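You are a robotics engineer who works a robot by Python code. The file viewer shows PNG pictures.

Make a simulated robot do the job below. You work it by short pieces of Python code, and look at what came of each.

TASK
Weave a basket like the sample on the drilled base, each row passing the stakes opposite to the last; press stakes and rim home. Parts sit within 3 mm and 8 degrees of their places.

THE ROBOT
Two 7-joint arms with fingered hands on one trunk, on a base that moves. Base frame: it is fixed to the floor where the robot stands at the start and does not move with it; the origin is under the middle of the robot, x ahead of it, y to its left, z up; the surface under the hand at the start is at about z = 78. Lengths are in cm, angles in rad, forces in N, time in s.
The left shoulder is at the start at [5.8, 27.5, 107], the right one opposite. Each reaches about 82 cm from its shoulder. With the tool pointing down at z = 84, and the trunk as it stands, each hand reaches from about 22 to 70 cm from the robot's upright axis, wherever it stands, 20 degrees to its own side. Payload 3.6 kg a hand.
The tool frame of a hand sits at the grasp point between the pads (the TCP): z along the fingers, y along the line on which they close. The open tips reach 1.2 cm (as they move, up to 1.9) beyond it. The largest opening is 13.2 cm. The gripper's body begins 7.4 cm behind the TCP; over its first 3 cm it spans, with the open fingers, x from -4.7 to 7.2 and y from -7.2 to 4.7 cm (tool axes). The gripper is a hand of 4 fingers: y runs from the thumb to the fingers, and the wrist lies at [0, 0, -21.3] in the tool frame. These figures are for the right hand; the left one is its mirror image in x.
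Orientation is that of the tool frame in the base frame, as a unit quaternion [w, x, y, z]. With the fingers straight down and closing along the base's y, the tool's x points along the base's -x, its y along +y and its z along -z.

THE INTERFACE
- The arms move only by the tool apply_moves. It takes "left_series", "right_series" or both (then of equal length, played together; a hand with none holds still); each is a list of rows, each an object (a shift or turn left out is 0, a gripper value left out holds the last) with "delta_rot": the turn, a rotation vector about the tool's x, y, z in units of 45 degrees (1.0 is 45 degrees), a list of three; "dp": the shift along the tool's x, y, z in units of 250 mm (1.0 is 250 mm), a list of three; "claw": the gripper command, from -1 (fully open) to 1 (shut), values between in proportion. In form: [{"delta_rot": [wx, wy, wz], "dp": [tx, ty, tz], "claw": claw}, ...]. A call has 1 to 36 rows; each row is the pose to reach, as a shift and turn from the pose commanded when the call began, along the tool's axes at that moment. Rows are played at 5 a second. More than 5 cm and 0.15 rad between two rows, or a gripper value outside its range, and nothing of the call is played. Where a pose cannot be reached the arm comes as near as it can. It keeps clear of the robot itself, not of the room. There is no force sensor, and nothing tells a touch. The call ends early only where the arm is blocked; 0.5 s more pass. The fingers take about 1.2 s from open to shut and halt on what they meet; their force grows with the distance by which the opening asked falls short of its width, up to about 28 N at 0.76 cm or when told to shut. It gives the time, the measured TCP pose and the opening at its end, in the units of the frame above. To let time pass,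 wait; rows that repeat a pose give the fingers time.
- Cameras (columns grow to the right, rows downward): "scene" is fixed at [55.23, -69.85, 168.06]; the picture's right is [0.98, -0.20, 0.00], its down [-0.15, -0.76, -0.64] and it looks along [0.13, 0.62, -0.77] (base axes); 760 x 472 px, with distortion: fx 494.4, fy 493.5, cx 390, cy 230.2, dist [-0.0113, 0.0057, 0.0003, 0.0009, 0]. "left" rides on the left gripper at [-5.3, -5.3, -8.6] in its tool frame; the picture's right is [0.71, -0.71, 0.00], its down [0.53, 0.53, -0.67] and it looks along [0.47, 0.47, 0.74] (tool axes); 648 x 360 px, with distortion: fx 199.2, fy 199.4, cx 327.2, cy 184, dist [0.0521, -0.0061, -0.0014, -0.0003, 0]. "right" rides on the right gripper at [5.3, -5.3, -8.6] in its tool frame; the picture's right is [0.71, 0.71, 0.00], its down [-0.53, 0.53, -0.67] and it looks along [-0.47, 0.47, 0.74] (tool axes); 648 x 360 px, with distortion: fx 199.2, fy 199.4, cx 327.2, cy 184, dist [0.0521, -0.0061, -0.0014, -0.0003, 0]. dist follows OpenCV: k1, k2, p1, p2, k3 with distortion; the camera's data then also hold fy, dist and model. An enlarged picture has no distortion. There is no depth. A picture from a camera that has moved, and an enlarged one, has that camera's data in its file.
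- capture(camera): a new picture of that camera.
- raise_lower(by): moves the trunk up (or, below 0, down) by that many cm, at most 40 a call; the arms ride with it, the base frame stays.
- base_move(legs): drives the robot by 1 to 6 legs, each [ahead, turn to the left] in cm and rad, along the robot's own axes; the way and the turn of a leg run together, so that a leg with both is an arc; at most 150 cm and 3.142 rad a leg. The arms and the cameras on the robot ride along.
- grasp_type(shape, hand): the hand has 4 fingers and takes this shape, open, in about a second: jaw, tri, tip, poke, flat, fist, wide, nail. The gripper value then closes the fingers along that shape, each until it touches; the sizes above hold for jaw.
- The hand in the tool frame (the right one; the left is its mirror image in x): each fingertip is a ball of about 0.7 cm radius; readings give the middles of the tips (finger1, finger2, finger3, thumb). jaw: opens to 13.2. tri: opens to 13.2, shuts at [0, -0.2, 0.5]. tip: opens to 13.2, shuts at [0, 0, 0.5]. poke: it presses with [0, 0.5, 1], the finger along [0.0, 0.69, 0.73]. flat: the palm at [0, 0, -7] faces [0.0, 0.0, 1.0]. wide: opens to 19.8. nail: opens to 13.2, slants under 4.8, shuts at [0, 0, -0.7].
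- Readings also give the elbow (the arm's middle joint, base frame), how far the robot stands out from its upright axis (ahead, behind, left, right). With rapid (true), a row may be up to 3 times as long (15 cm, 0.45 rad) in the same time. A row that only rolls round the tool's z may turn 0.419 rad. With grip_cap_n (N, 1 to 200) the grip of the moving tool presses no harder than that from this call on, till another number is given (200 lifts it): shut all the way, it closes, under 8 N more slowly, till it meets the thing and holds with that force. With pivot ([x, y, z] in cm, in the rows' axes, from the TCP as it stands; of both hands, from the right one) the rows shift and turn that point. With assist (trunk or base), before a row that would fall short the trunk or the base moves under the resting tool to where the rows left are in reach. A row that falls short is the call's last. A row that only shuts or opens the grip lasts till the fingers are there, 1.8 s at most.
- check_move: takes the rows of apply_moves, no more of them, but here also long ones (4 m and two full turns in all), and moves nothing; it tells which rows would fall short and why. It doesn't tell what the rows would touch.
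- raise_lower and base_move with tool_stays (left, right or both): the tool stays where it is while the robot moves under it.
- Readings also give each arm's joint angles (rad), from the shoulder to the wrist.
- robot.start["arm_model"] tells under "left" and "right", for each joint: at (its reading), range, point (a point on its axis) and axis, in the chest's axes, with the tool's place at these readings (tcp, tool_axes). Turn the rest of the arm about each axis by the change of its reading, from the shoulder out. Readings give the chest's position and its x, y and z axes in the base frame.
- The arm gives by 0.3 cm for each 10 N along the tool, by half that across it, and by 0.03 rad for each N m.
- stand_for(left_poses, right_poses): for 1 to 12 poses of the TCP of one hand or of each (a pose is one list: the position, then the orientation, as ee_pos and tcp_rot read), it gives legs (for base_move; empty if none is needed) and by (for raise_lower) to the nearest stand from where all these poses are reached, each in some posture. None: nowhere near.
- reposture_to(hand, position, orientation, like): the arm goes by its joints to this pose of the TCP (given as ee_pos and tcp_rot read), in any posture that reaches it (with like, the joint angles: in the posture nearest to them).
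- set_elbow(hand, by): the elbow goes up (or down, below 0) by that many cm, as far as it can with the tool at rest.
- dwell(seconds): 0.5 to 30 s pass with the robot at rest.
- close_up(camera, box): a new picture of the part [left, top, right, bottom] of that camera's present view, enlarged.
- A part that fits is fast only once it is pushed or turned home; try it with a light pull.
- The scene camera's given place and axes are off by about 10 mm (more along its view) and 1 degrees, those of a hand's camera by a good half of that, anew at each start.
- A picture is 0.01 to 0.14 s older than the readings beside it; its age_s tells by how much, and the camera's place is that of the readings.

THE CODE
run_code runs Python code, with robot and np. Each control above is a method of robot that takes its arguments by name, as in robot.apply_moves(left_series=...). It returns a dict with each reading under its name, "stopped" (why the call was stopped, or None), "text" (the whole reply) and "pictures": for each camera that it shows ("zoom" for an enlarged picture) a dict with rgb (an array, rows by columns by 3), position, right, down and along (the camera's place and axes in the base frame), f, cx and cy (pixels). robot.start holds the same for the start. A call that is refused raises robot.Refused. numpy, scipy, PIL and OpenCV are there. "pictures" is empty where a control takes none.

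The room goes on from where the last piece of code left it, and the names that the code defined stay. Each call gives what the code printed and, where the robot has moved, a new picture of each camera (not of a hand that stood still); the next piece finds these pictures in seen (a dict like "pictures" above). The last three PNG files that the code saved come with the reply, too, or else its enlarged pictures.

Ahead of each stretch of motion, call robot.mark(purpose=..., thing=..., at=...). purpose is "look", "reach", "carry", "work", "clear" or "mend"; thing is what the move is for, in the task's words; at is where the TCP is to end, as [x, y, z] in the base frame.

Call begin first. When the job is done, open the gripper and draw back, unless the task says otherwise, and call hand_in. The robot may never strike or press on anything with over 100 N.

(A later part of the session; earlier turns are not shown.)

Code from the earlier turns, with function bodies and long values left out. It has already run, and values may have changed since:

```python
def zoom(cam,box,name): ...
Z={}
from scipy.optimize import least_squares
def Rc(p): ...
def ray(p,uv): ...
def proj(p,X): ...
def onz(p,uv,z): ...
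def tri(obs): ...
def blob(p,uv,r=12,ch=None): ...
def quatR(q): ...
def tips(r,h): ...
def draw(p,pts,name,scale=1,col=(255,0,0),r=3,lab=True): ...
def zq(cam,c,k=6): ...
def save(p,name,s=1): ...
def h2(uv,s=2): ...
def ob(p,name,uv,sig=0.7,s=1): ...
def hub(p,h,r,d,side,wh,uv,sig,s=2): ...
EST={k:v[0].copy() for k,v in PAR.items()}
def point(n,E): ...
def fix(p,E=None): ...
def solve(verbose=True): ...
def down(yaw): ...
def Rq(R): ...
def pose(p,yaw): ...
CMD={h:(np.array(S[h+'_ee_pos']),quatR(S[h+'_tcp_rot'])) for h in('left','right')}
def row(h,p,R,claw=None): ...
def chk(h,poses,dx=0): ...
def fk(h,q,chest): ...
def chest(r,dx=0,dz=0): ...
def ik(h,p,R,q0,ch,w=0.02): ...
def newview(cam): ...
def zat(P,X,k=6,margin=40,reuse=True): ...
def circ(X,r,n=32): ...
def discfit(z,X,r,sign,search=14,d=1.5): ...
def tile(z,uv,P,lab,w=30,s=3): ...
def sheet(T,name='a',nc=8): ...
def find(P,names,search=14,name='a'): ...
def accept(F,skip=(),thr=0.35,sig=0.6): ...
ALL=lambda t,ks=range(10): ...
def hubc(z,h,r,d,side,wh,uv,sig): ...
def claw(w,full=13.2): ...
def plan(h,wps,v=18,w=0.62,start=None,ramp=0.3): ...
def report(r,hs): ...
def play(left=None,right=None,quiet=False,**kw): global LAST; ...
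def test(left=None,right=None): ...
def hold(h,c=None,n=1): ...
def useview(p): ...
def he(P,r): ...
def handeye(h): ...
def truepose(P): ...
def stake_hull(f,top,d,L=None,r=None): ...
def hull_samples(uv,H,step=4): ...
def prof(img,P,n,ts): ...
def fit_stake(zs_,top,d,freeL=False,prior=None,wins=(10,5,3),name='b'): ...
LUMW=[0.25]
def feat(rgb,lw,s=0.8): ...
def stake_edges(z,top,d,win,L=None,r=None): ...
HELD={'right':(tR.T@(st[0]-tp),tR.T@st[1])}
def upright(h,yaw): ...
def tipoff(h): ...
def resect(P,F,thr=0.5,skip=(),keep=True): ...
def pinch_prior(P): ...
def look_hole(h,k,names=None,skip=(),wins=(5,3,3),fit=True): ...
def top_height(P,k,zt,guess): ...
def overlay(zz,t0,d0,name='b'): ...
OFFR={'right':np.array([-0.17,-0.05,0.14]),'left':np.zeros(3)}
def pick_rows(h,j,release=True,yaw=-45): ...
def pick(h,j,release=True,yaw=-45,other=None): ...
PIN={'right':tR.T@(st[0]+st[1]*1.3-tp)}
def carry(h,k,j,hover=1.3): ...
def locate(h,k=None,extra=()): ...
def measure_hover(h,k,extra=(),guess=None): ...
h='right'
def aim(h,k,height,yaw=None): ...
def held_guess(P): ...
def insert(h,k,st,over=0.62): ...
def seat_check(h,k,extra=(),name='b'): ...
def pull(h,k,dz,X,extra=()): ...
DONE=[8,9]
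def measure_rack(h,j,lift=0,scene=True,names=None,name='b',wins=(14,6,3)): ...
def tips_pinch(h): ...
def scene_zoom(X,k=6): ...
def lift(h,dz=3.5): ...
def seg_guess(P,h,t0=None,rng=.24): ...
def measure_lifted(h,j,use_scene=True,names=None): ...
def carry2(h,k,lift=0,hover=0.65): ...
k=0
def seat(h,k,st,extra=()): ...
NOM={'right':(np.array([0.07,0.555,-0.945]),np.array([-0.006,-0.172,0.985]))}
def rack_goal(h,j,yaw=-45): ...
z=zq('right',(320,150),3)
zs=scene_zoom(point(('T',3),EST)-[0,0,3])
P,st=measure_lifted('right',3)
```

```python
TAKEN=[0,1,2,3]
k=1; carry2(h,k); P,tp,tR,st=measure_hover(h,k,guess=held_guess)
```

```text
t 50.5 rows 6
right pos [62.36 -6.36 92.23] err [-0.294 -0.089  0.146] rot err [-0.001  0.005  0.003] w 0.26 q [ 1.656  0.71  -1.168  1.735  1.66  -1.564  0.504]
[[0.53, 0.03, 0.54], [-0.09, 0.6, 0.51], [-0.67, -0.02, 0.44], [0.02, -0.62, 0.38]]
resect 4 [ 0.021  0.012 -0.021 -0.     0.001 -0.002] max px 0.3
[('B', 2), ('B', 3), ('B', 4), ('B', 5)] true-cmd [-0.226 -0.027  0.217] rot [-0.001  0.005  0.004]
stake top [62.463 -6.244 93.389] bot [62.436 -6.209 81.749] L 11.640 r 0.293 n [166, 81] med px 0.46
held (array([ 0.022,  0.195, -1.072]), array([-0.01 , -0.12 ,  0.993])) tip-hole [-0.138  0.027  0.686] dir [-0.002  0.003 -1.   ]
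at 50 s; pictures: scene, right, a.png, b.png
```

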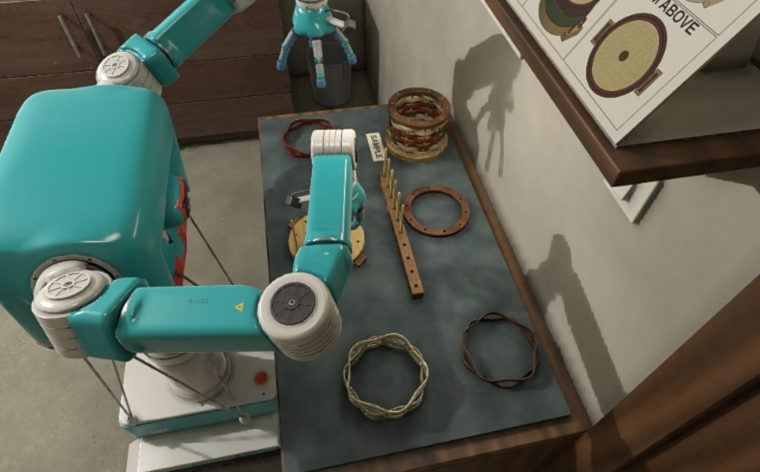

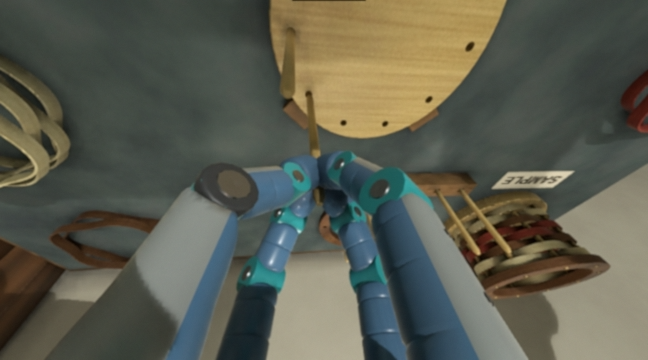

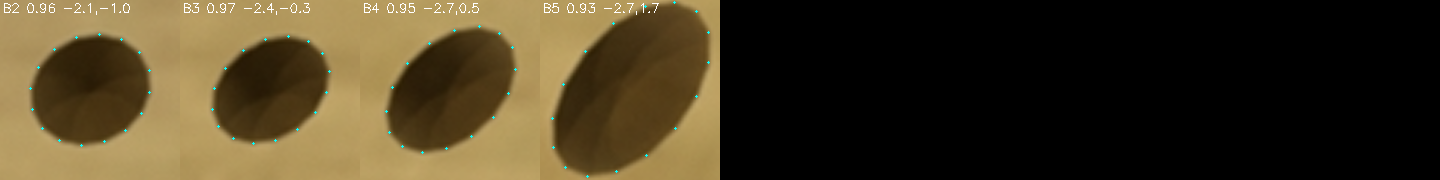

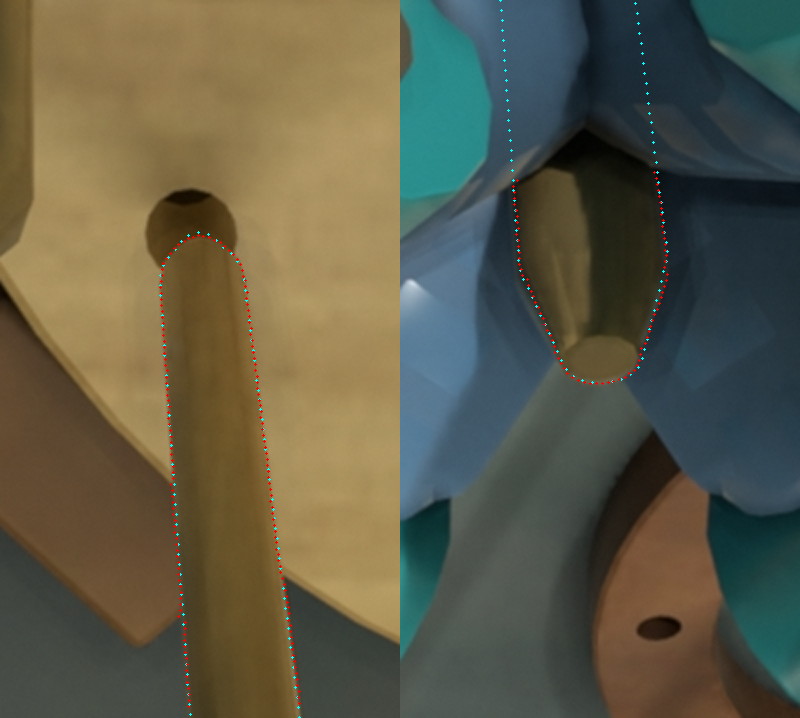

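```python
ok=seat(h,k,st)
```

```text
t 52.6 rows 8
right pos [62.45 -6.25 90.  ] err [-0.342  0.048  0.622] rot err [0.004 0.001 0.003] w 0.3 q [ 1.616  0.703 -1.187  1.745  1.616 -1.531  0.506]
[[0.53, 0.03, 0.54], [-0.06, 0.51, 0.41], [-0.67, -0.02, 0.44], [0.02, -0.62, 0.38]]
resect 4 [ 0.008 -0.087  0.046  0.     0.    -0.002] max px 0.2
[('B', 2), ('B', 3), ('B', 4), ('B', 5)] true-cmd [-0.259  0.036  0.707] rot [0.003 0.    0.005]
force along z ~ 16.3 N
rigid-hold top above base 10.07
top disc score 0.42 top [62.573 -6.223 91.455] lateral [-0.002  0.013] above base 10.353 sample 10.164
t 53.9 rows 4
right pos [62.69 -6.48 90.2 ] err [-0.103 -0.175  0.062] rot err [-0.001  0.005  0.003] w 0.3 q [ 1.62   0.703 -1.185  1.74   1.623 -1.539  0.503]
resect 4 [-0.008 -0.024 -0.066  0.001  0.    -0.   ] max px 0.1
[('B', 2), ('B', 3), ('B', 4), ('B', 5)] true-cmd [-0.198 -0.072  0.056] rot [-0.001  0.006  0.003]
force along z ~ -5.4 N
rigid-hold top above base 10.18
top disc score 0.35 top [62.59  -6.352 91.581] lateral [ 0.015 -0.116] above base 10.478 sample 10.164
CHECK
at 54 s; pictures: scene, right, c.png, a.png, b.png
```

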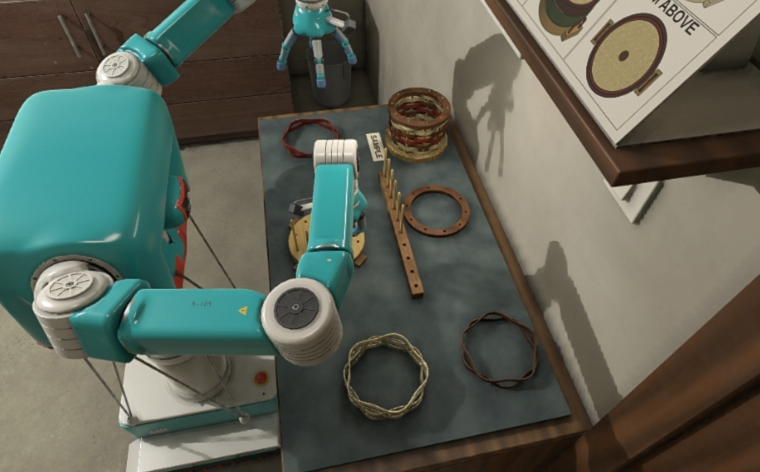

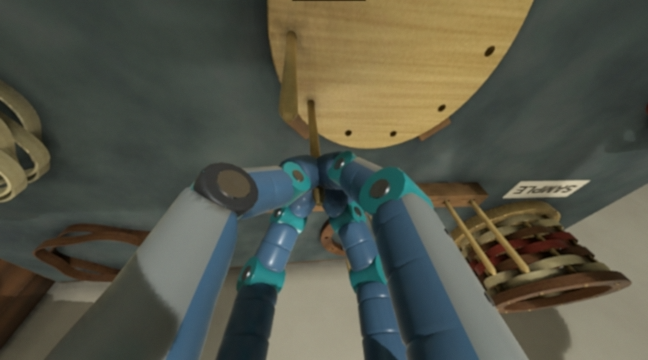

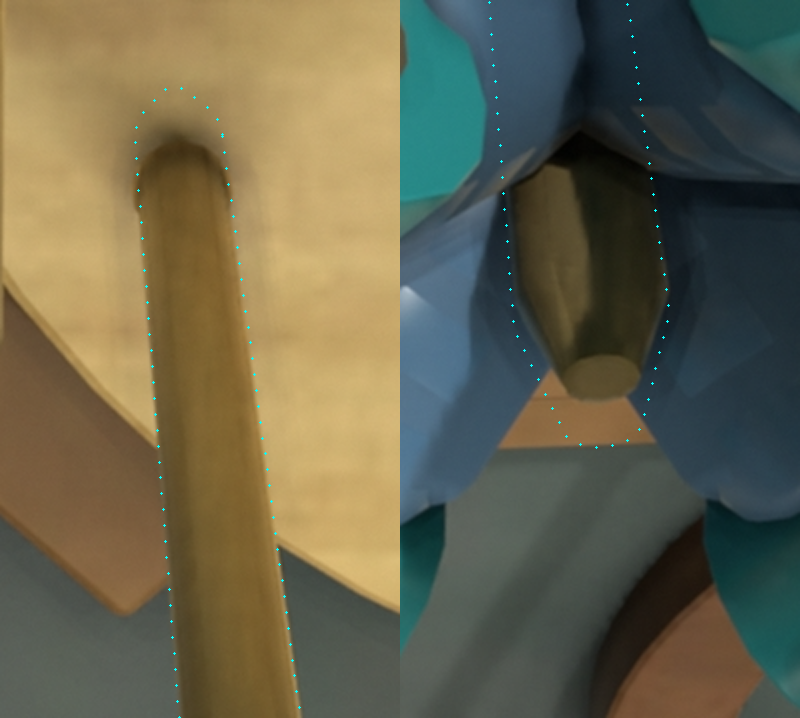

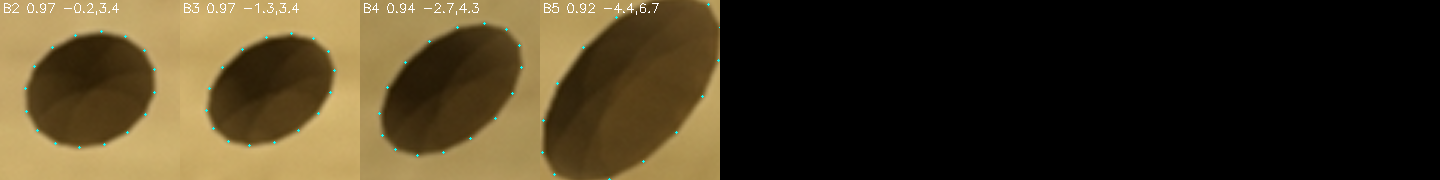

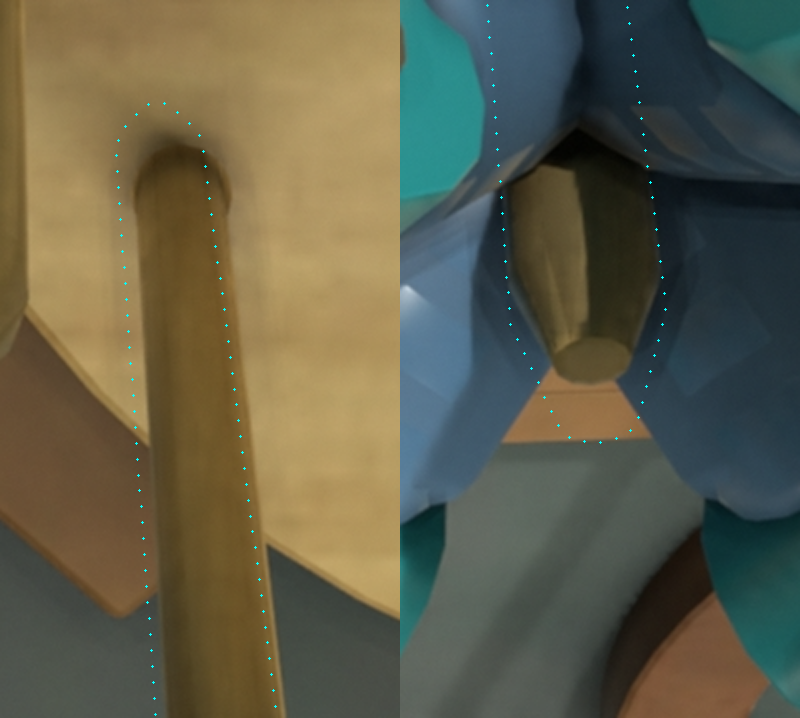

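```python
def top_height(P,k,zt,guess=None):
    h=P['cam']; H=point(('B',k),EST); tp,tR=truepose(P); t0=tp+tR@HELD[h][0]; X=tp+tR@PIN[h]
    d0=H-t0; d0/=np.linalg.norm(d0); LUMW[0]=0.25
    t,d,_=fit_stake([zt],t0,d0,prior=lambda t,d:np.r_[np.cross(H-t,d)/0.01,np.cross(X-t,d)/0.02],wins=(16,6,3),name=None)
    print('lateral',t[:2]-H[:2],'above base %.3f'%(t[2]-H[2]-0.02)); return t-[0,0,0.02]
dz2,X2=seat_check(h,1)
if abs(X2[2]-EST['B'][2]-10.2)<0.12:
    DONE.append(1); NOM['right']=(np.array([0.04,0.3,-1.0]),np.array([-0.008,-0.13,0.991]))
    r=pick('right',4)
    z=zq('right',(320,150),3); zs=scene_zoom(point(('T',4),EST)-[0,0,3]); save(np.hstack([z['rgb'],zs['rgb'][57:416]]),'c')
```

```text
resect 4 [-0.008 -0.025 -0.065  0.001  0.    -0.   ] max px 0.1
[('B', 2), ('B', 3), ('B', 4), ('B', 5)] true-cmd [-0.198 -0.072  0.056] rot [-0.001  0.006  0.003]
force along z ~ -5.4 N
rigid-hold top above base 10.18
stake top [62.626 -6.337 91.285] bot [62.567 -6.218 79.645] L 11.640 r 0.287 n [81] med px 0.35
lateral [ 0.051 -0.101] above base 10.162
t 58.9 rows 10
right pos [74.82 -2.51 89.92] err [-0.218 -0.068  0.099] rot err [0.002 0.004 0.   ] w 0.32 q [ 1.698  0.393 -1.216  0.995  1.587 -1.527  0.162]
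[[0.6, 0.0, 0.6], [0.02, 0.58, 0.5], [-0.59, -0.12, 0.47], [-0.08, -0.65, 0.33]]
at 59 s; pictures: scene, right, a.png, b.png, c.png
```

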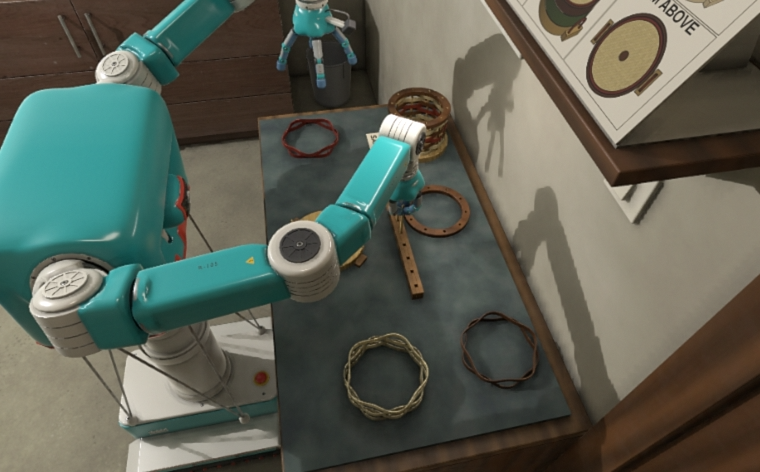

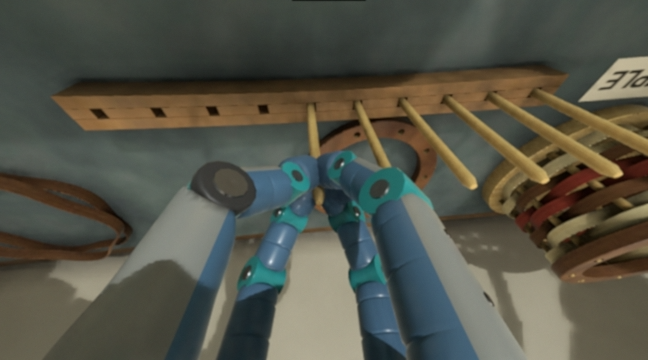

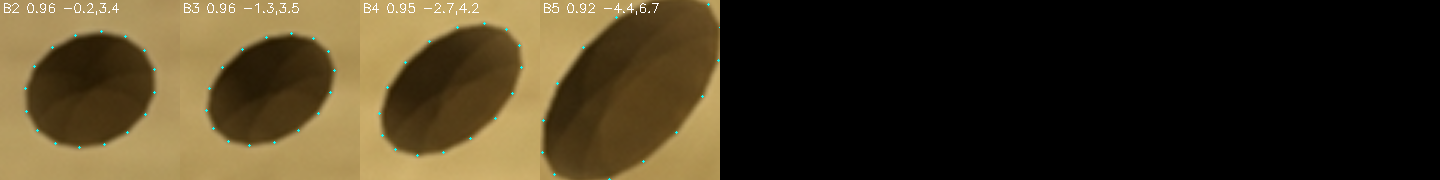

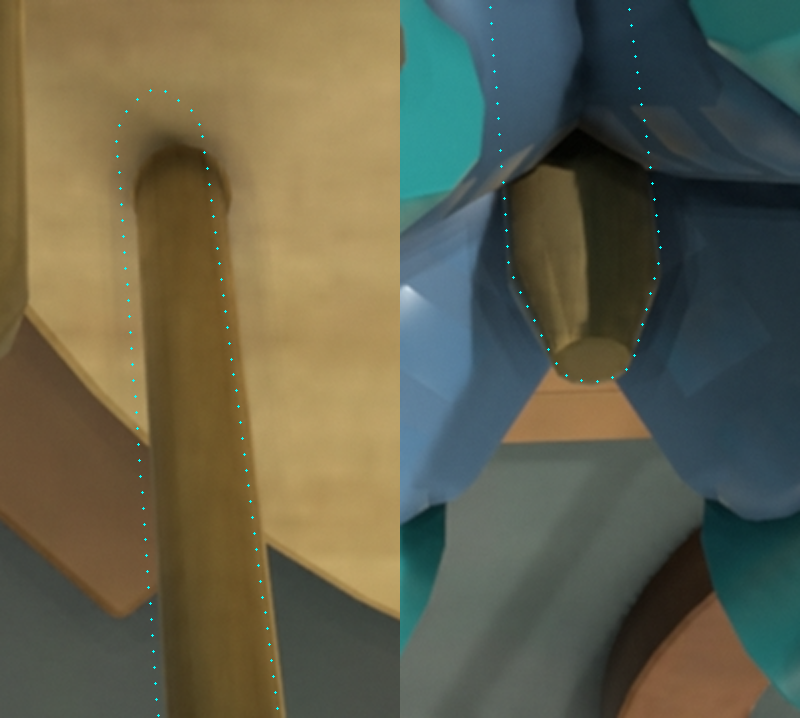

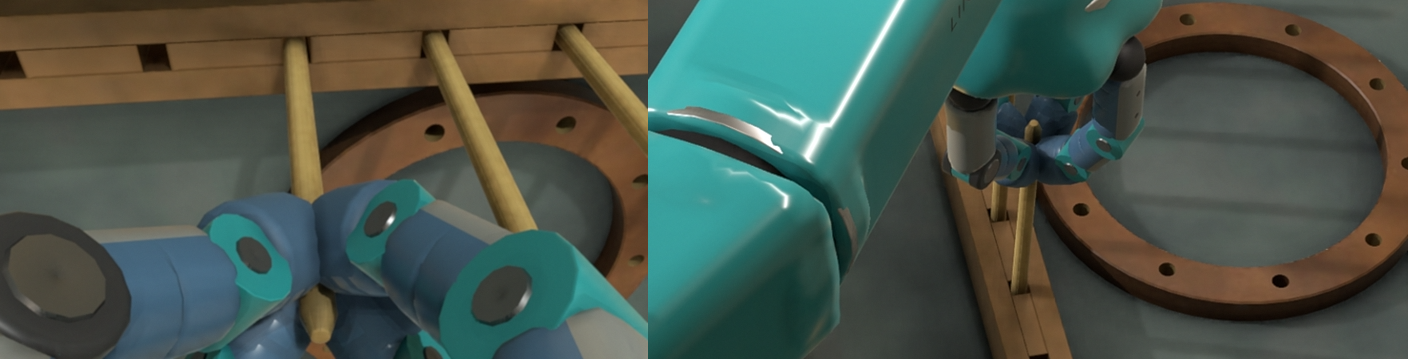

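```python
HELD[h]=(np.array([0.03,0.19,-1.07]),np.array([-0.01,-0.12,0.993])); PIN[h]=HELD[h][0]+1.3*HELD[h][1]
P,tp,tR=measure_rack('right',4); T=point(('T',4),EST); print('top in tool',tR.T@(T-tp))
HELD[h][0][2]=(tR.T@(T-tp))[2]-0.03
TAKEN=[0,1,2,3,4]; k=2; carry2(h,k,lift=1,hover=0.8)
PIN[h]=tips_pinch(h); LUMW[0]=1.0
P,tp,tR,st=measure_hover(h,k,guess=lambda P:seg_guess(P,h,rng=0.12),extra=ALL('M')+ALL('T',[5,6,7,8,9]))
```

```text
resect 3 [-0.128  0.153  0.073  0.001 -0.001  0.001] max px 0.2
[('T', 6), ('M', 7), ('M', 8)] true-cmd [-0.095 -0.076  0.191] rot [0.003 0.004 0.001]
top in tool [ 0.091  0.2   -0.879]
t 61.1 rows 9
right pos [65.13 -2.88 92.58] err [-0.137 -0.124  0.217] rot err [0.001 0.003 0.001] w 0.32 q [ 1.7    0.569 -1.189  1.546  1.609 -1.587  0.846]
[[0.6, 0.0, 0.6], [0.02, 0.58, 0.5], [-0.59, -0.12, 0.47], [-0.08, -0.65, 0.33]]
resect 6 [-0.029  0.101 -0.086  0.001 -0.004  0.001] max px 1.3
[('B', 3), ('B', 4), ('T', 6), ('T', 7), ('T', 8), ('T', 9)] true-cmd [-0.212 -0.123  0.289] rot [ 0.003  0.006 -0.004]
coarse tilt -0.004 0.048
stake top [65.113 -2.864 93.661] bot [64.542 -2.687 82.036] L 11.640 r 0.292 n [149, 71] med px 0.46
held (array([ 0.002,  0.175, -0.995]), array([ 0.021, -0.152,  0.988])) tip-hole [-0.558  0.04   0.974] dir [-0.049  0.015 -0.999]
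at 61 s; pictures: scene, right, a.png, b.png
```

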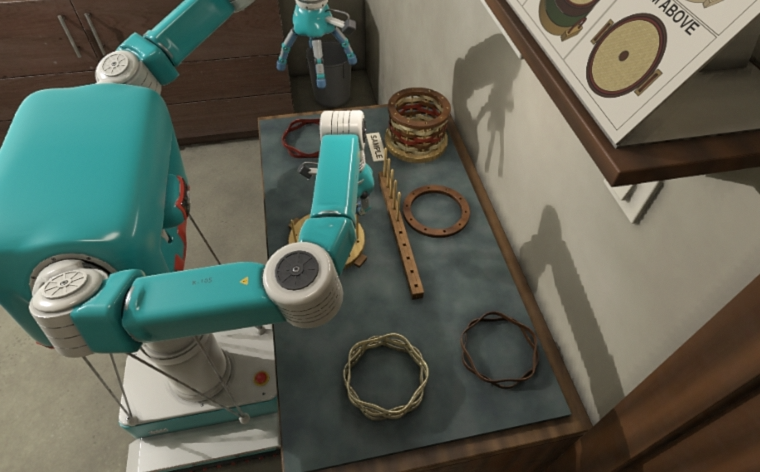

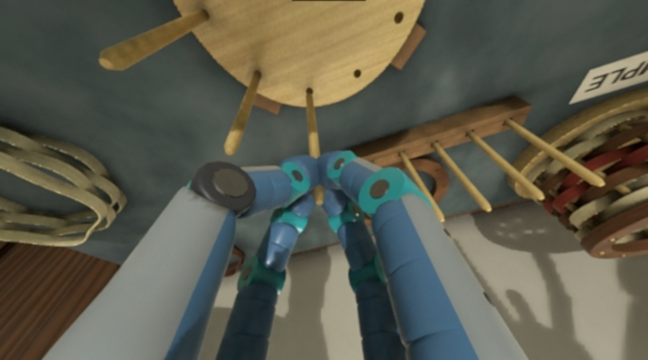

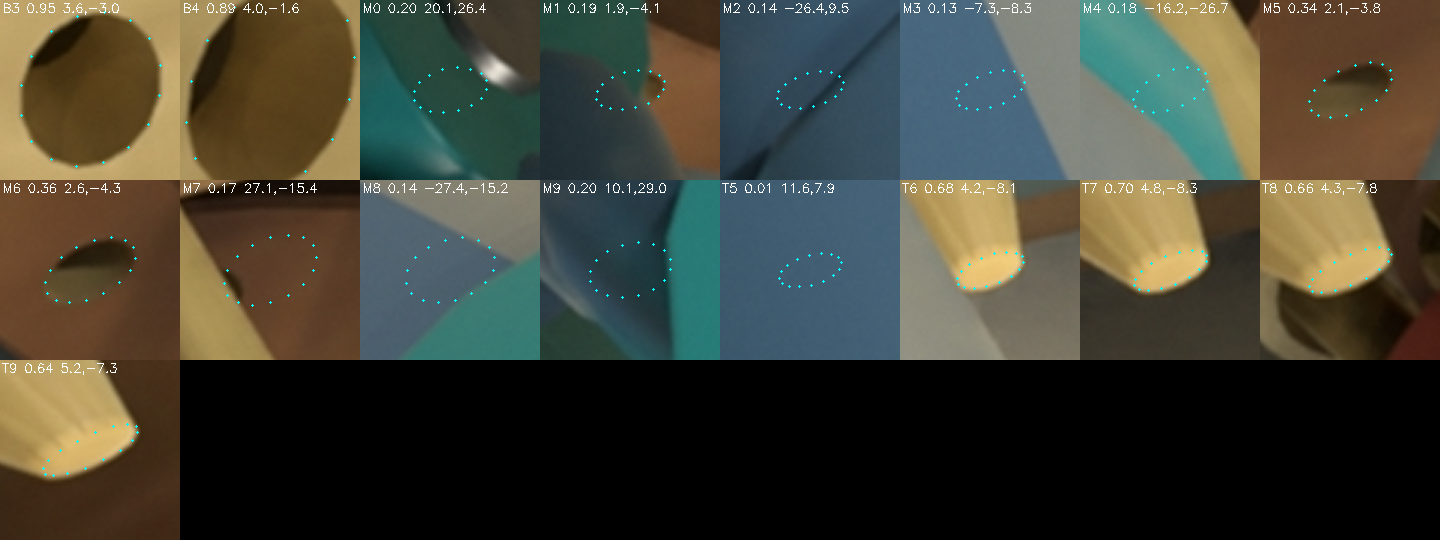

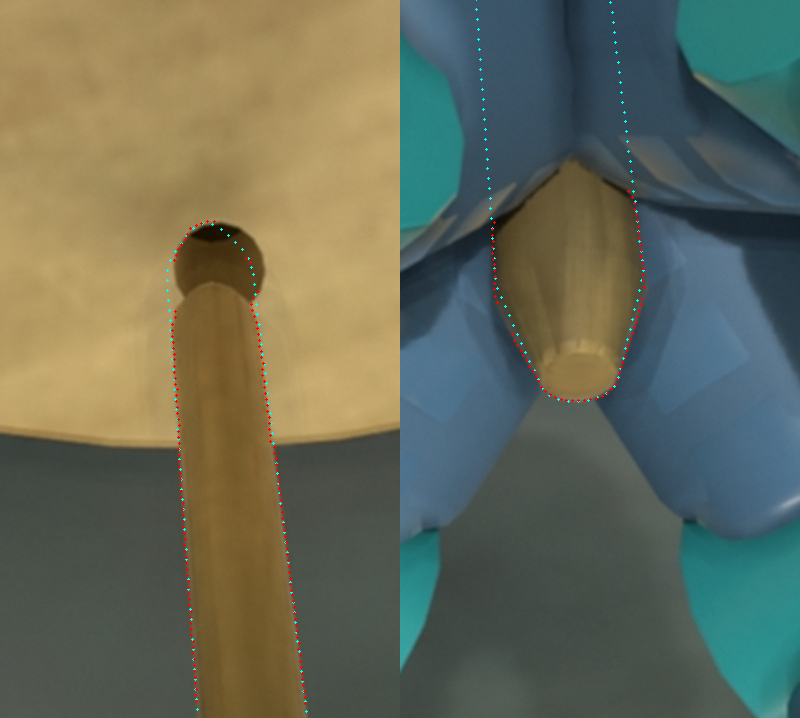

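```python
HELD[h]=(np.array([0.01,0.15,-1.01]),np.array([-0.012,-0.12,0.993]))
P,tp,tR,st=measure_hover(h,k,guess=held_guess,extra=ALL('T',[6,7,8,9]))
```

```text
resect 6 [-0.029  0.102 -0.087  0.001 -0.003  0.001] max px 1.2
[('B', 3), ('B', 4), ('T', 6), ('T', 7), ('T', 8), ('T', 9)] true-cmd [-0.212 -0.123  0.29 ] rot [ 0.003  0.006 -0.004]
stake top [65.065 -2.851 93.698] bot [64.902 -2.783 82.059] L 11.640 r 0.300 n [172, 77] med px 0.49
held (array([ 0.037,  0.143, -1.034]), array([-0.004, -0.126,  0.992])) tip-hole [-0.199 -0.056  0.996] dir [-0.014  0.006 -1.   ]
at 61 s; pictures: a.png, b.png
```

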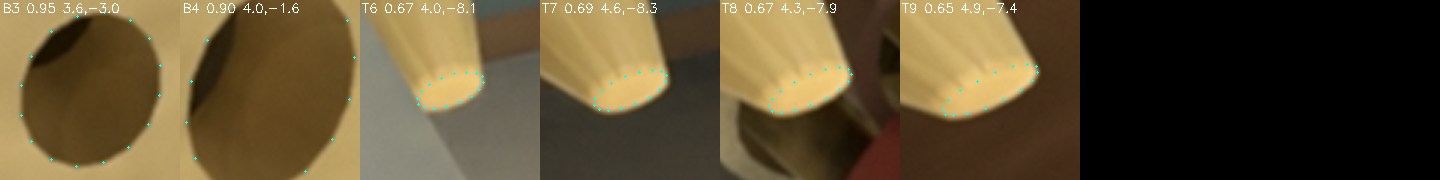

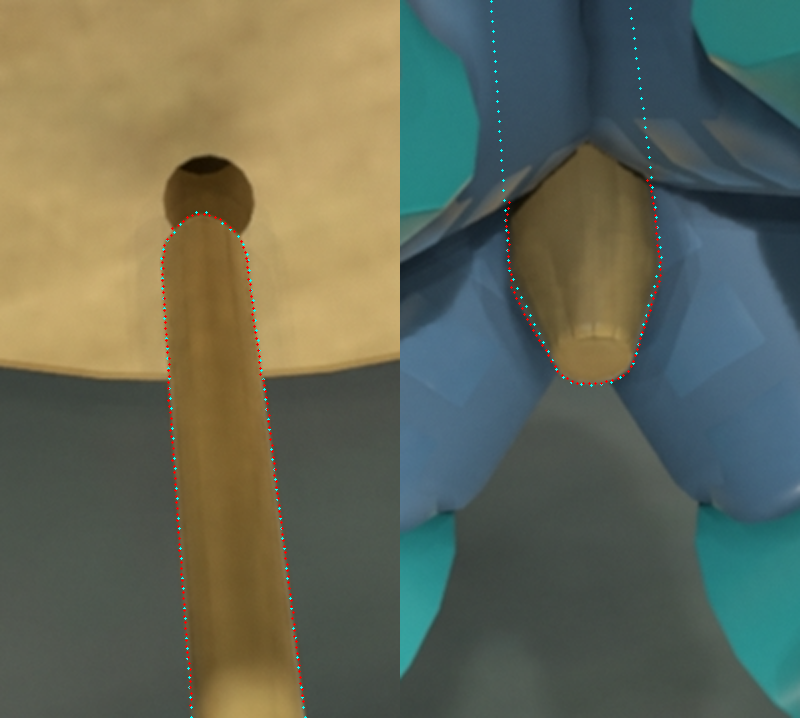

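```python
PIN[h]=HELD[h][0]+1.3*HELD[h][1]
ok=seat(h,k,st,extra=ALL('T',[6,7,8,9]))
```

```text
t 63.3 rows 9
right pos [65.25 -2.57 90.17] err [-0.216  0.13   0.823] rot err [ 0.003 -0.003 -0.   ] w 0.33 q [ 1.677  0.56  -1.23   1.552  1.581 -1.538  0.85 ]
[[0.6, 0.0, 0.6], [0.02, 0.58, 0.5], [-0.62, -0.01, 0.53], [-0.08, -0.65, 0.33]]
resect 5 [-0.105  0.012 -0.121  0.003 -0.001  0.003] max px 1.5
[('B', 3), ('B', 4), ('T', 7), ('T', 8), ('T', 9)] true-cmd [-0.268  0.04   0.806] rot [ 0.007  0.    -0.003]
force along z ~ 17.2 N
rigid-hold top above base 10.09
stake top [65.214 -2.602 91.282] bot [65.086 -2.751 79.644] L 11.640 r 0.297 n [82] med px 0.53
lateral [0.112 0.125] above base 10.160
t 64.3 rows 4
right pos [65.33 -2.83 90.24] err [-0.08  -0.067  0.107] rot err [-0.001  0.002  0.001] w 0.3 q [ 1.679  0.564 -1.229  1.555  1.587 -1.546  0.852]
resect 4 [-0.103 -0.001  0.066  0.003 -0.004  0.004] max px 1.2
[('B', 3), ('B', 4), ('T', 7), ('T', 8)] true-cmd [-0.259 -0.103  0.114] rot [-0.     0.005 -0.003]
force along z ~ -5.9 N
rigid-hold top above base 10.19
stake top [65.155 -2.849 91.288] bot [65.095 -2.714 79.649] L 11.640 r 0.296 n [77] med px 0.56
lateral [ 0.053 -0.121] above base 10.166
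holds
at 64 s; pictures: scene, right, c.png, a.png, b.png
```

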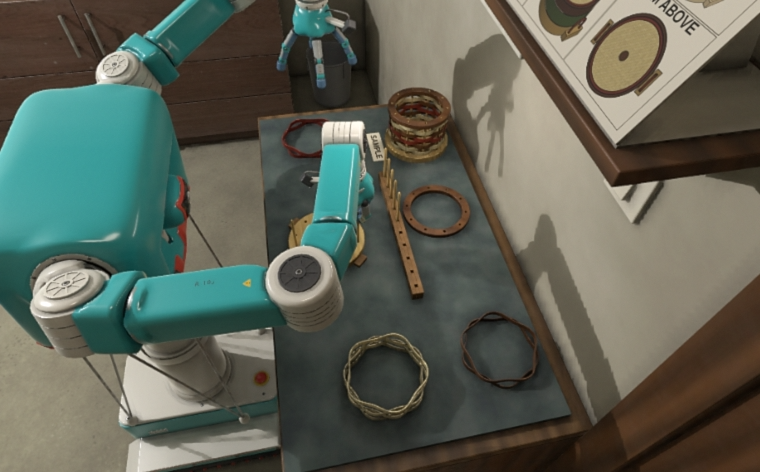

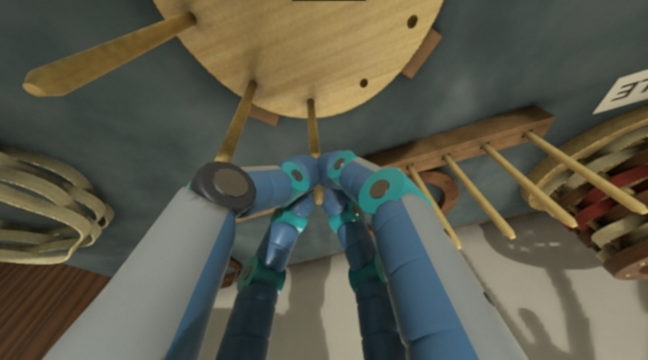

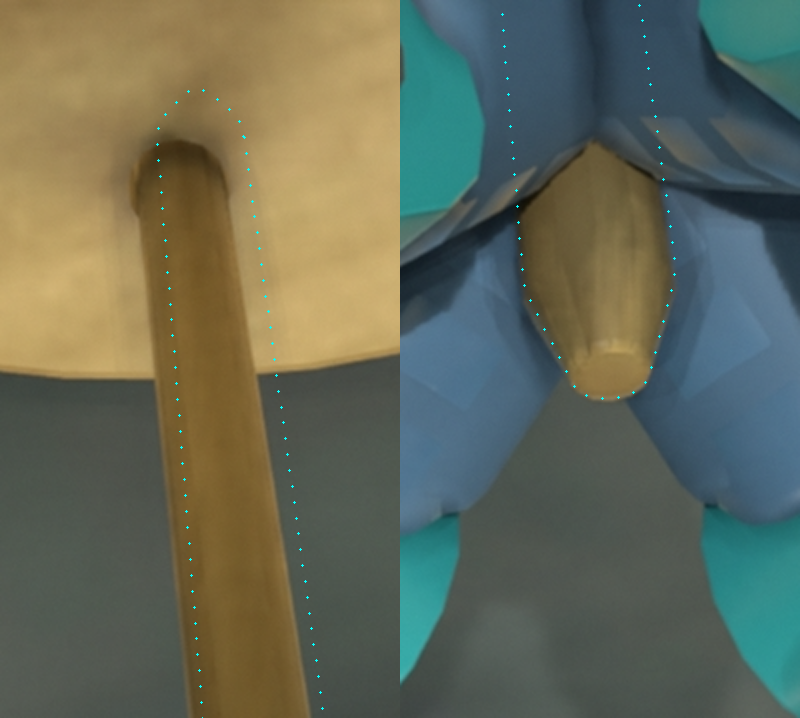

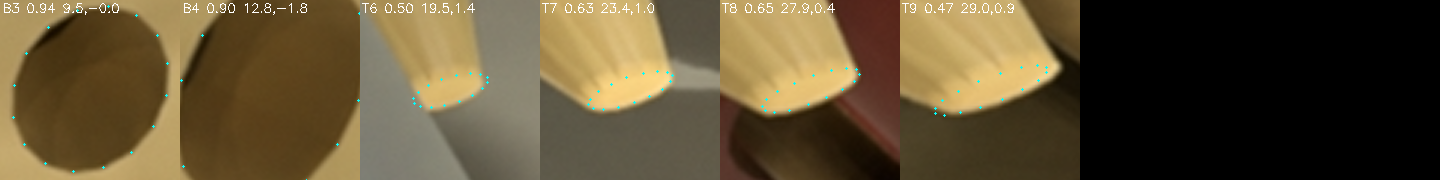

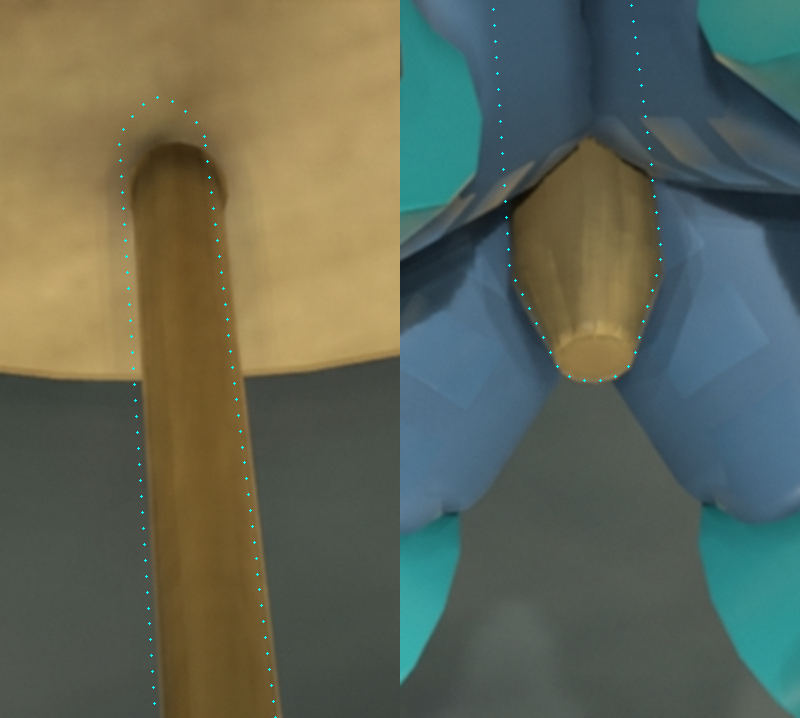

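```python
tz=EST['tz'][0]; print(tz)
man={'cream':([(420,42),(470,62),(500,100),(540,150),(582,225),(565,270),(520,325),(490,378),(420,410),(370,395),(310,372),(250,355),(205,295),(212,230),(212,160),(235,100),(300,73),(360,56)],4),
'brown':([(350,55),(420,85),(490,117),(545,165),(548,220),(545,290),(537,345),(490,372),(420,372),(340,378),(290,358),(255,305),(220,240),(196,190),(215,145),(260,110),(300,75)],2),
'red':([(300,103),(380,103),(470,100),(525,122),(550,180),(582,240),(560,270),(490,305),(430,340),(370,353),(310,335),(250,305),(180,265),(185,225),(220,175),(245,125)],2)}
RING={}
for n,(pts,c) in man.items():
    X=np.array([onz(fix(Z[n]),p,tz+c*1.0) for p in pts]); best=None
    for ph in np.radians(np.arange(0,72,12)):
        f=lambda x:np.hypot(X[:,0]-x[0],X[:,1]-x[1])-x[2]-x[3]*np.cos(5*(np.arctan2(X[:,1]-x[1],X[:,0]-x[0])-x[4]))
        s=least_squares(f,[*X[:,:2].mean(0),7,.6,ph])
        if s.x[3]>0 and (best is None or s.cost<best.cost): best=s
    x=best.x; print(n,x[:4],np.degrees(x[4])%72,np.abs(best.fun).max()); RING[n]=x
Z['cream6']=scene_zoom([RING['cream'][0],RING['cream'][1]-2,tz+1]); save(Z['cream6'],'a',2)
Z['brown6']=scene_zoom([RING['brown'][0],RING['brown'][1],tz+1]); save(Z['brown6'],'b',2)
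zc=zq('right',(50,200),3); save(zc,'c',2)
```

```text
79.34352290528204
cream [ 65.035 -34.235   6.995   0.527] 60.470145076720044 0.07535250857184866
brown [ 87.728 -32.725   6.997   0.522] 10.789536582016519 0.09601590321899334
red [58.519 34.836  6.983  0.542] 47.036682382066964 0.082866518668889
at 64 s; pictures: a.png, b.png, c.png
```

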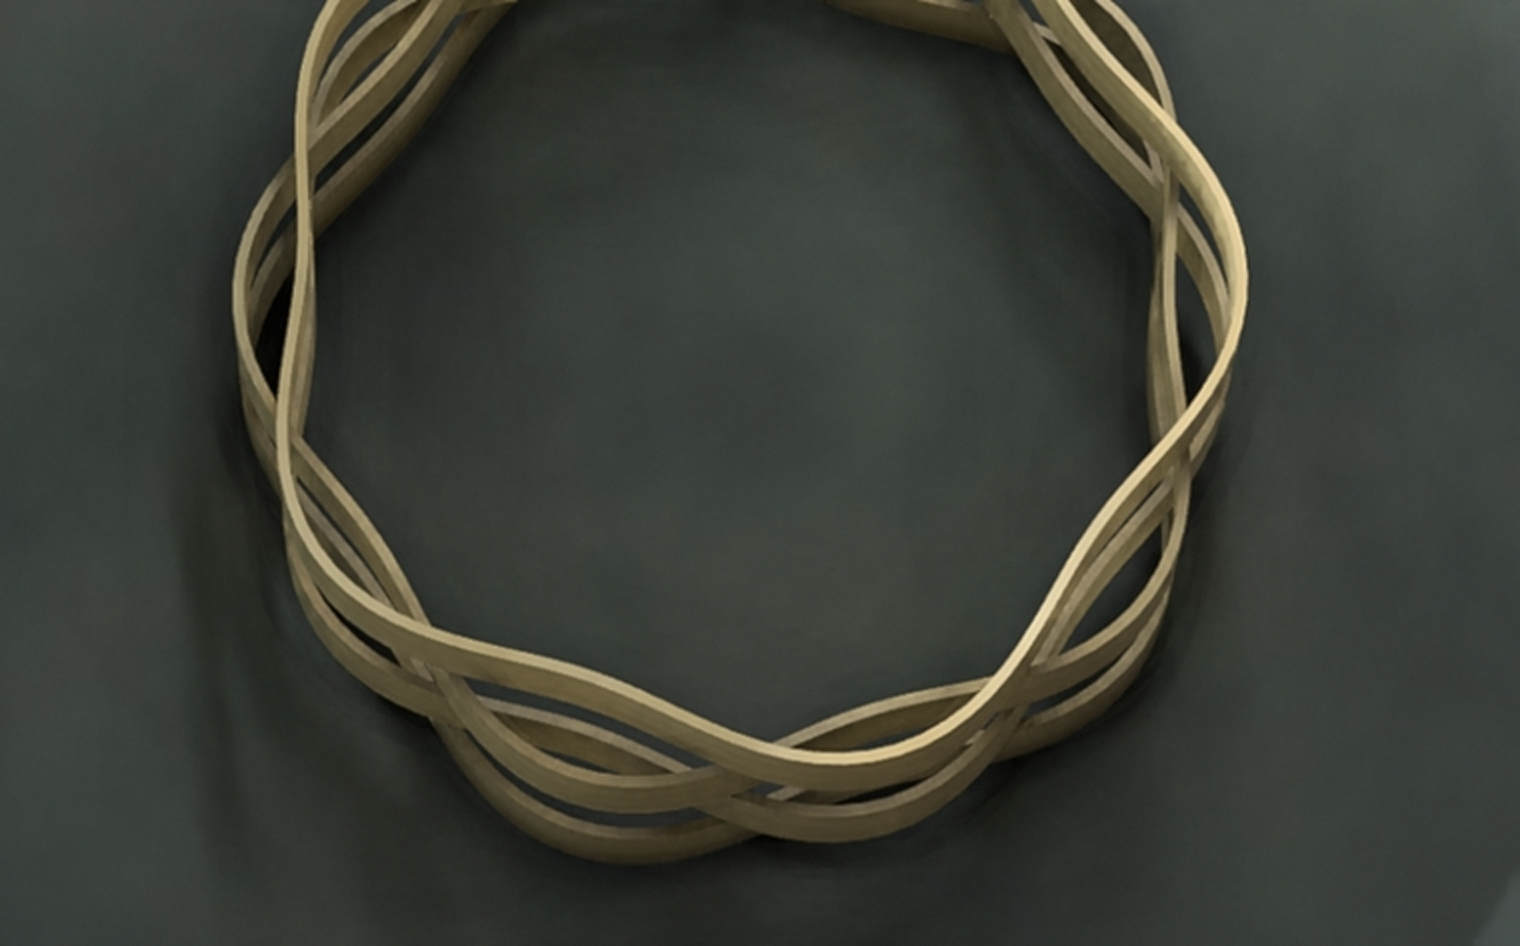

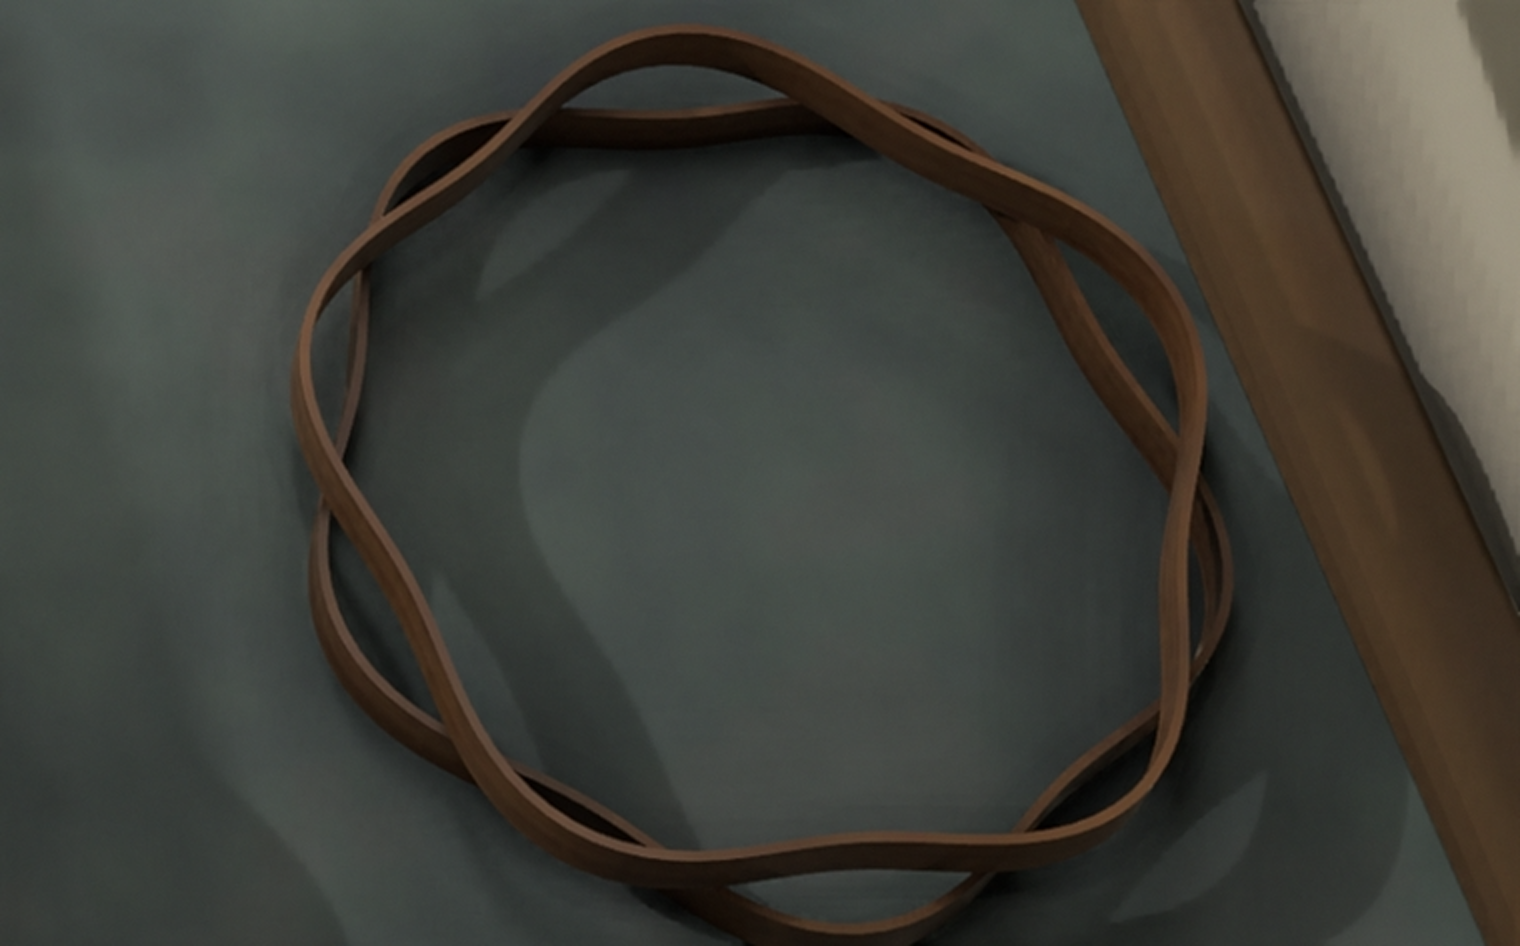

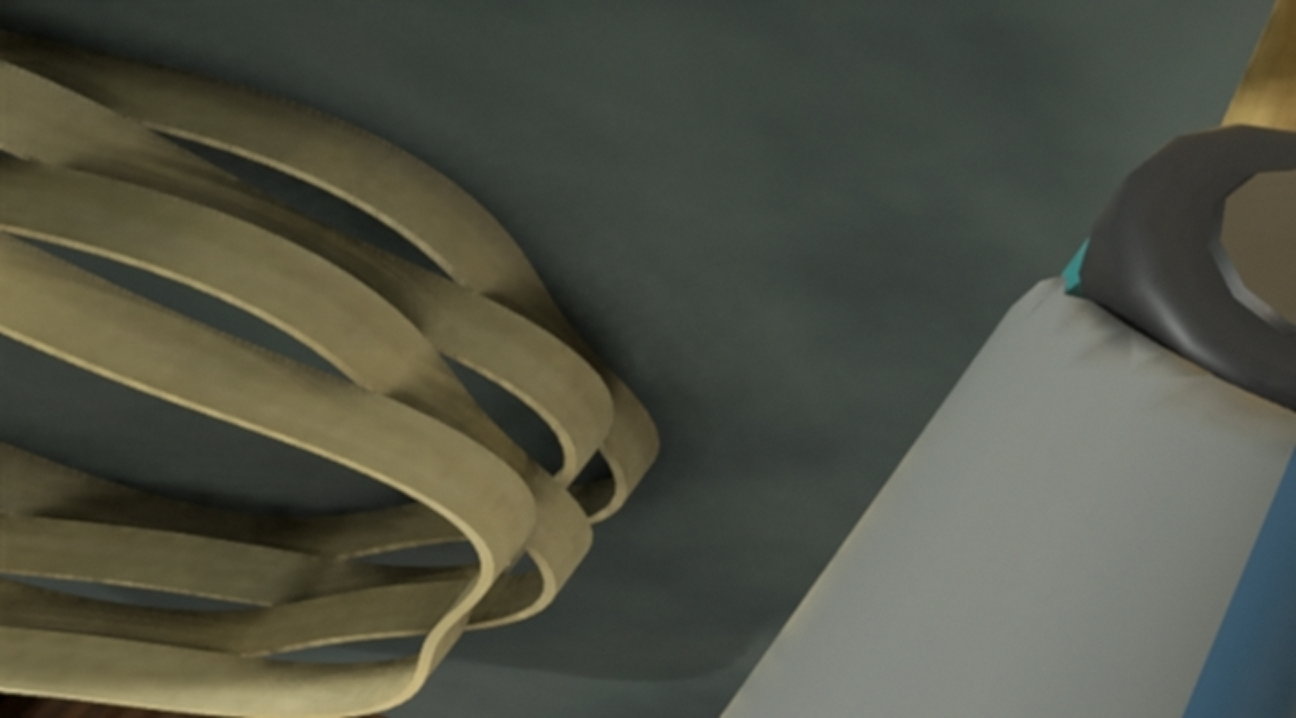

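```python
NOM['left']=(np.array([-0.02,0.22,-1.02]),np.array([0.0,-0.125,0.992]))
gl,Rl=rack_goal('left',9); gl=np.r_[gl[:2],94.3]
c=CMD['right'][0]; gr=np.array([57.5,-33.5,95.])
trR=plan('right',[dict(p=c+[0,0,5.5],b=2,v=12),dict(p=gr,R=-100,v=22)],start=(c,CMD['right'][1],claw(2.0)))
trL=plan('left',[dict(p=gl+[0,0,3],R=Rl,c=claw(2.3),b=3,v=16),dict(p=gl,v=10)])
assert test(left=trL,right=trR)
robot.mark(purpose='clear',thing='stake',at=gr.tolist())
play(right=hold('right',claw(2.0)),quiet=True)
robot.mark(purpose='reach',thing='stake',at=gl.tolist())
r=play(left=trL,right=trR,grip_cap_n=200); print(r['left_fingertips'])
PL2=newview('left'); FL2=find(PL2,ALL('T',[5,6,7,8,9])+ALL('S')+ALL('B',[3,4,5,6,7])+ALL('M'),search=45)
```

```text
t 68.9 rows 11
left pos [74.6  15.56 94.5 ] err [-0.21  -0.042  0.2  ] rot err [-0.003  0.001  0.002] w 2.27 q [ 1.777  0.689 -1.342  1.211 -1.485  1.651 -1.466]
right pos [ 57.34 -33.61  95.12] err [-0.16 -0.11  0.12] rot err [0.    0.    0.006] w 1.88 q [ 1.499  1.492 -1.098  2.03   1.864 -1.66   1.075]
[[-1.76, -0.01, 0.44], [0.02, 1.81, 0.45], [1.79, 0.04, 0.49], [0.09, -1.76, 0.52]]
at 69 s; pictures: scene, right, left, a.png
```

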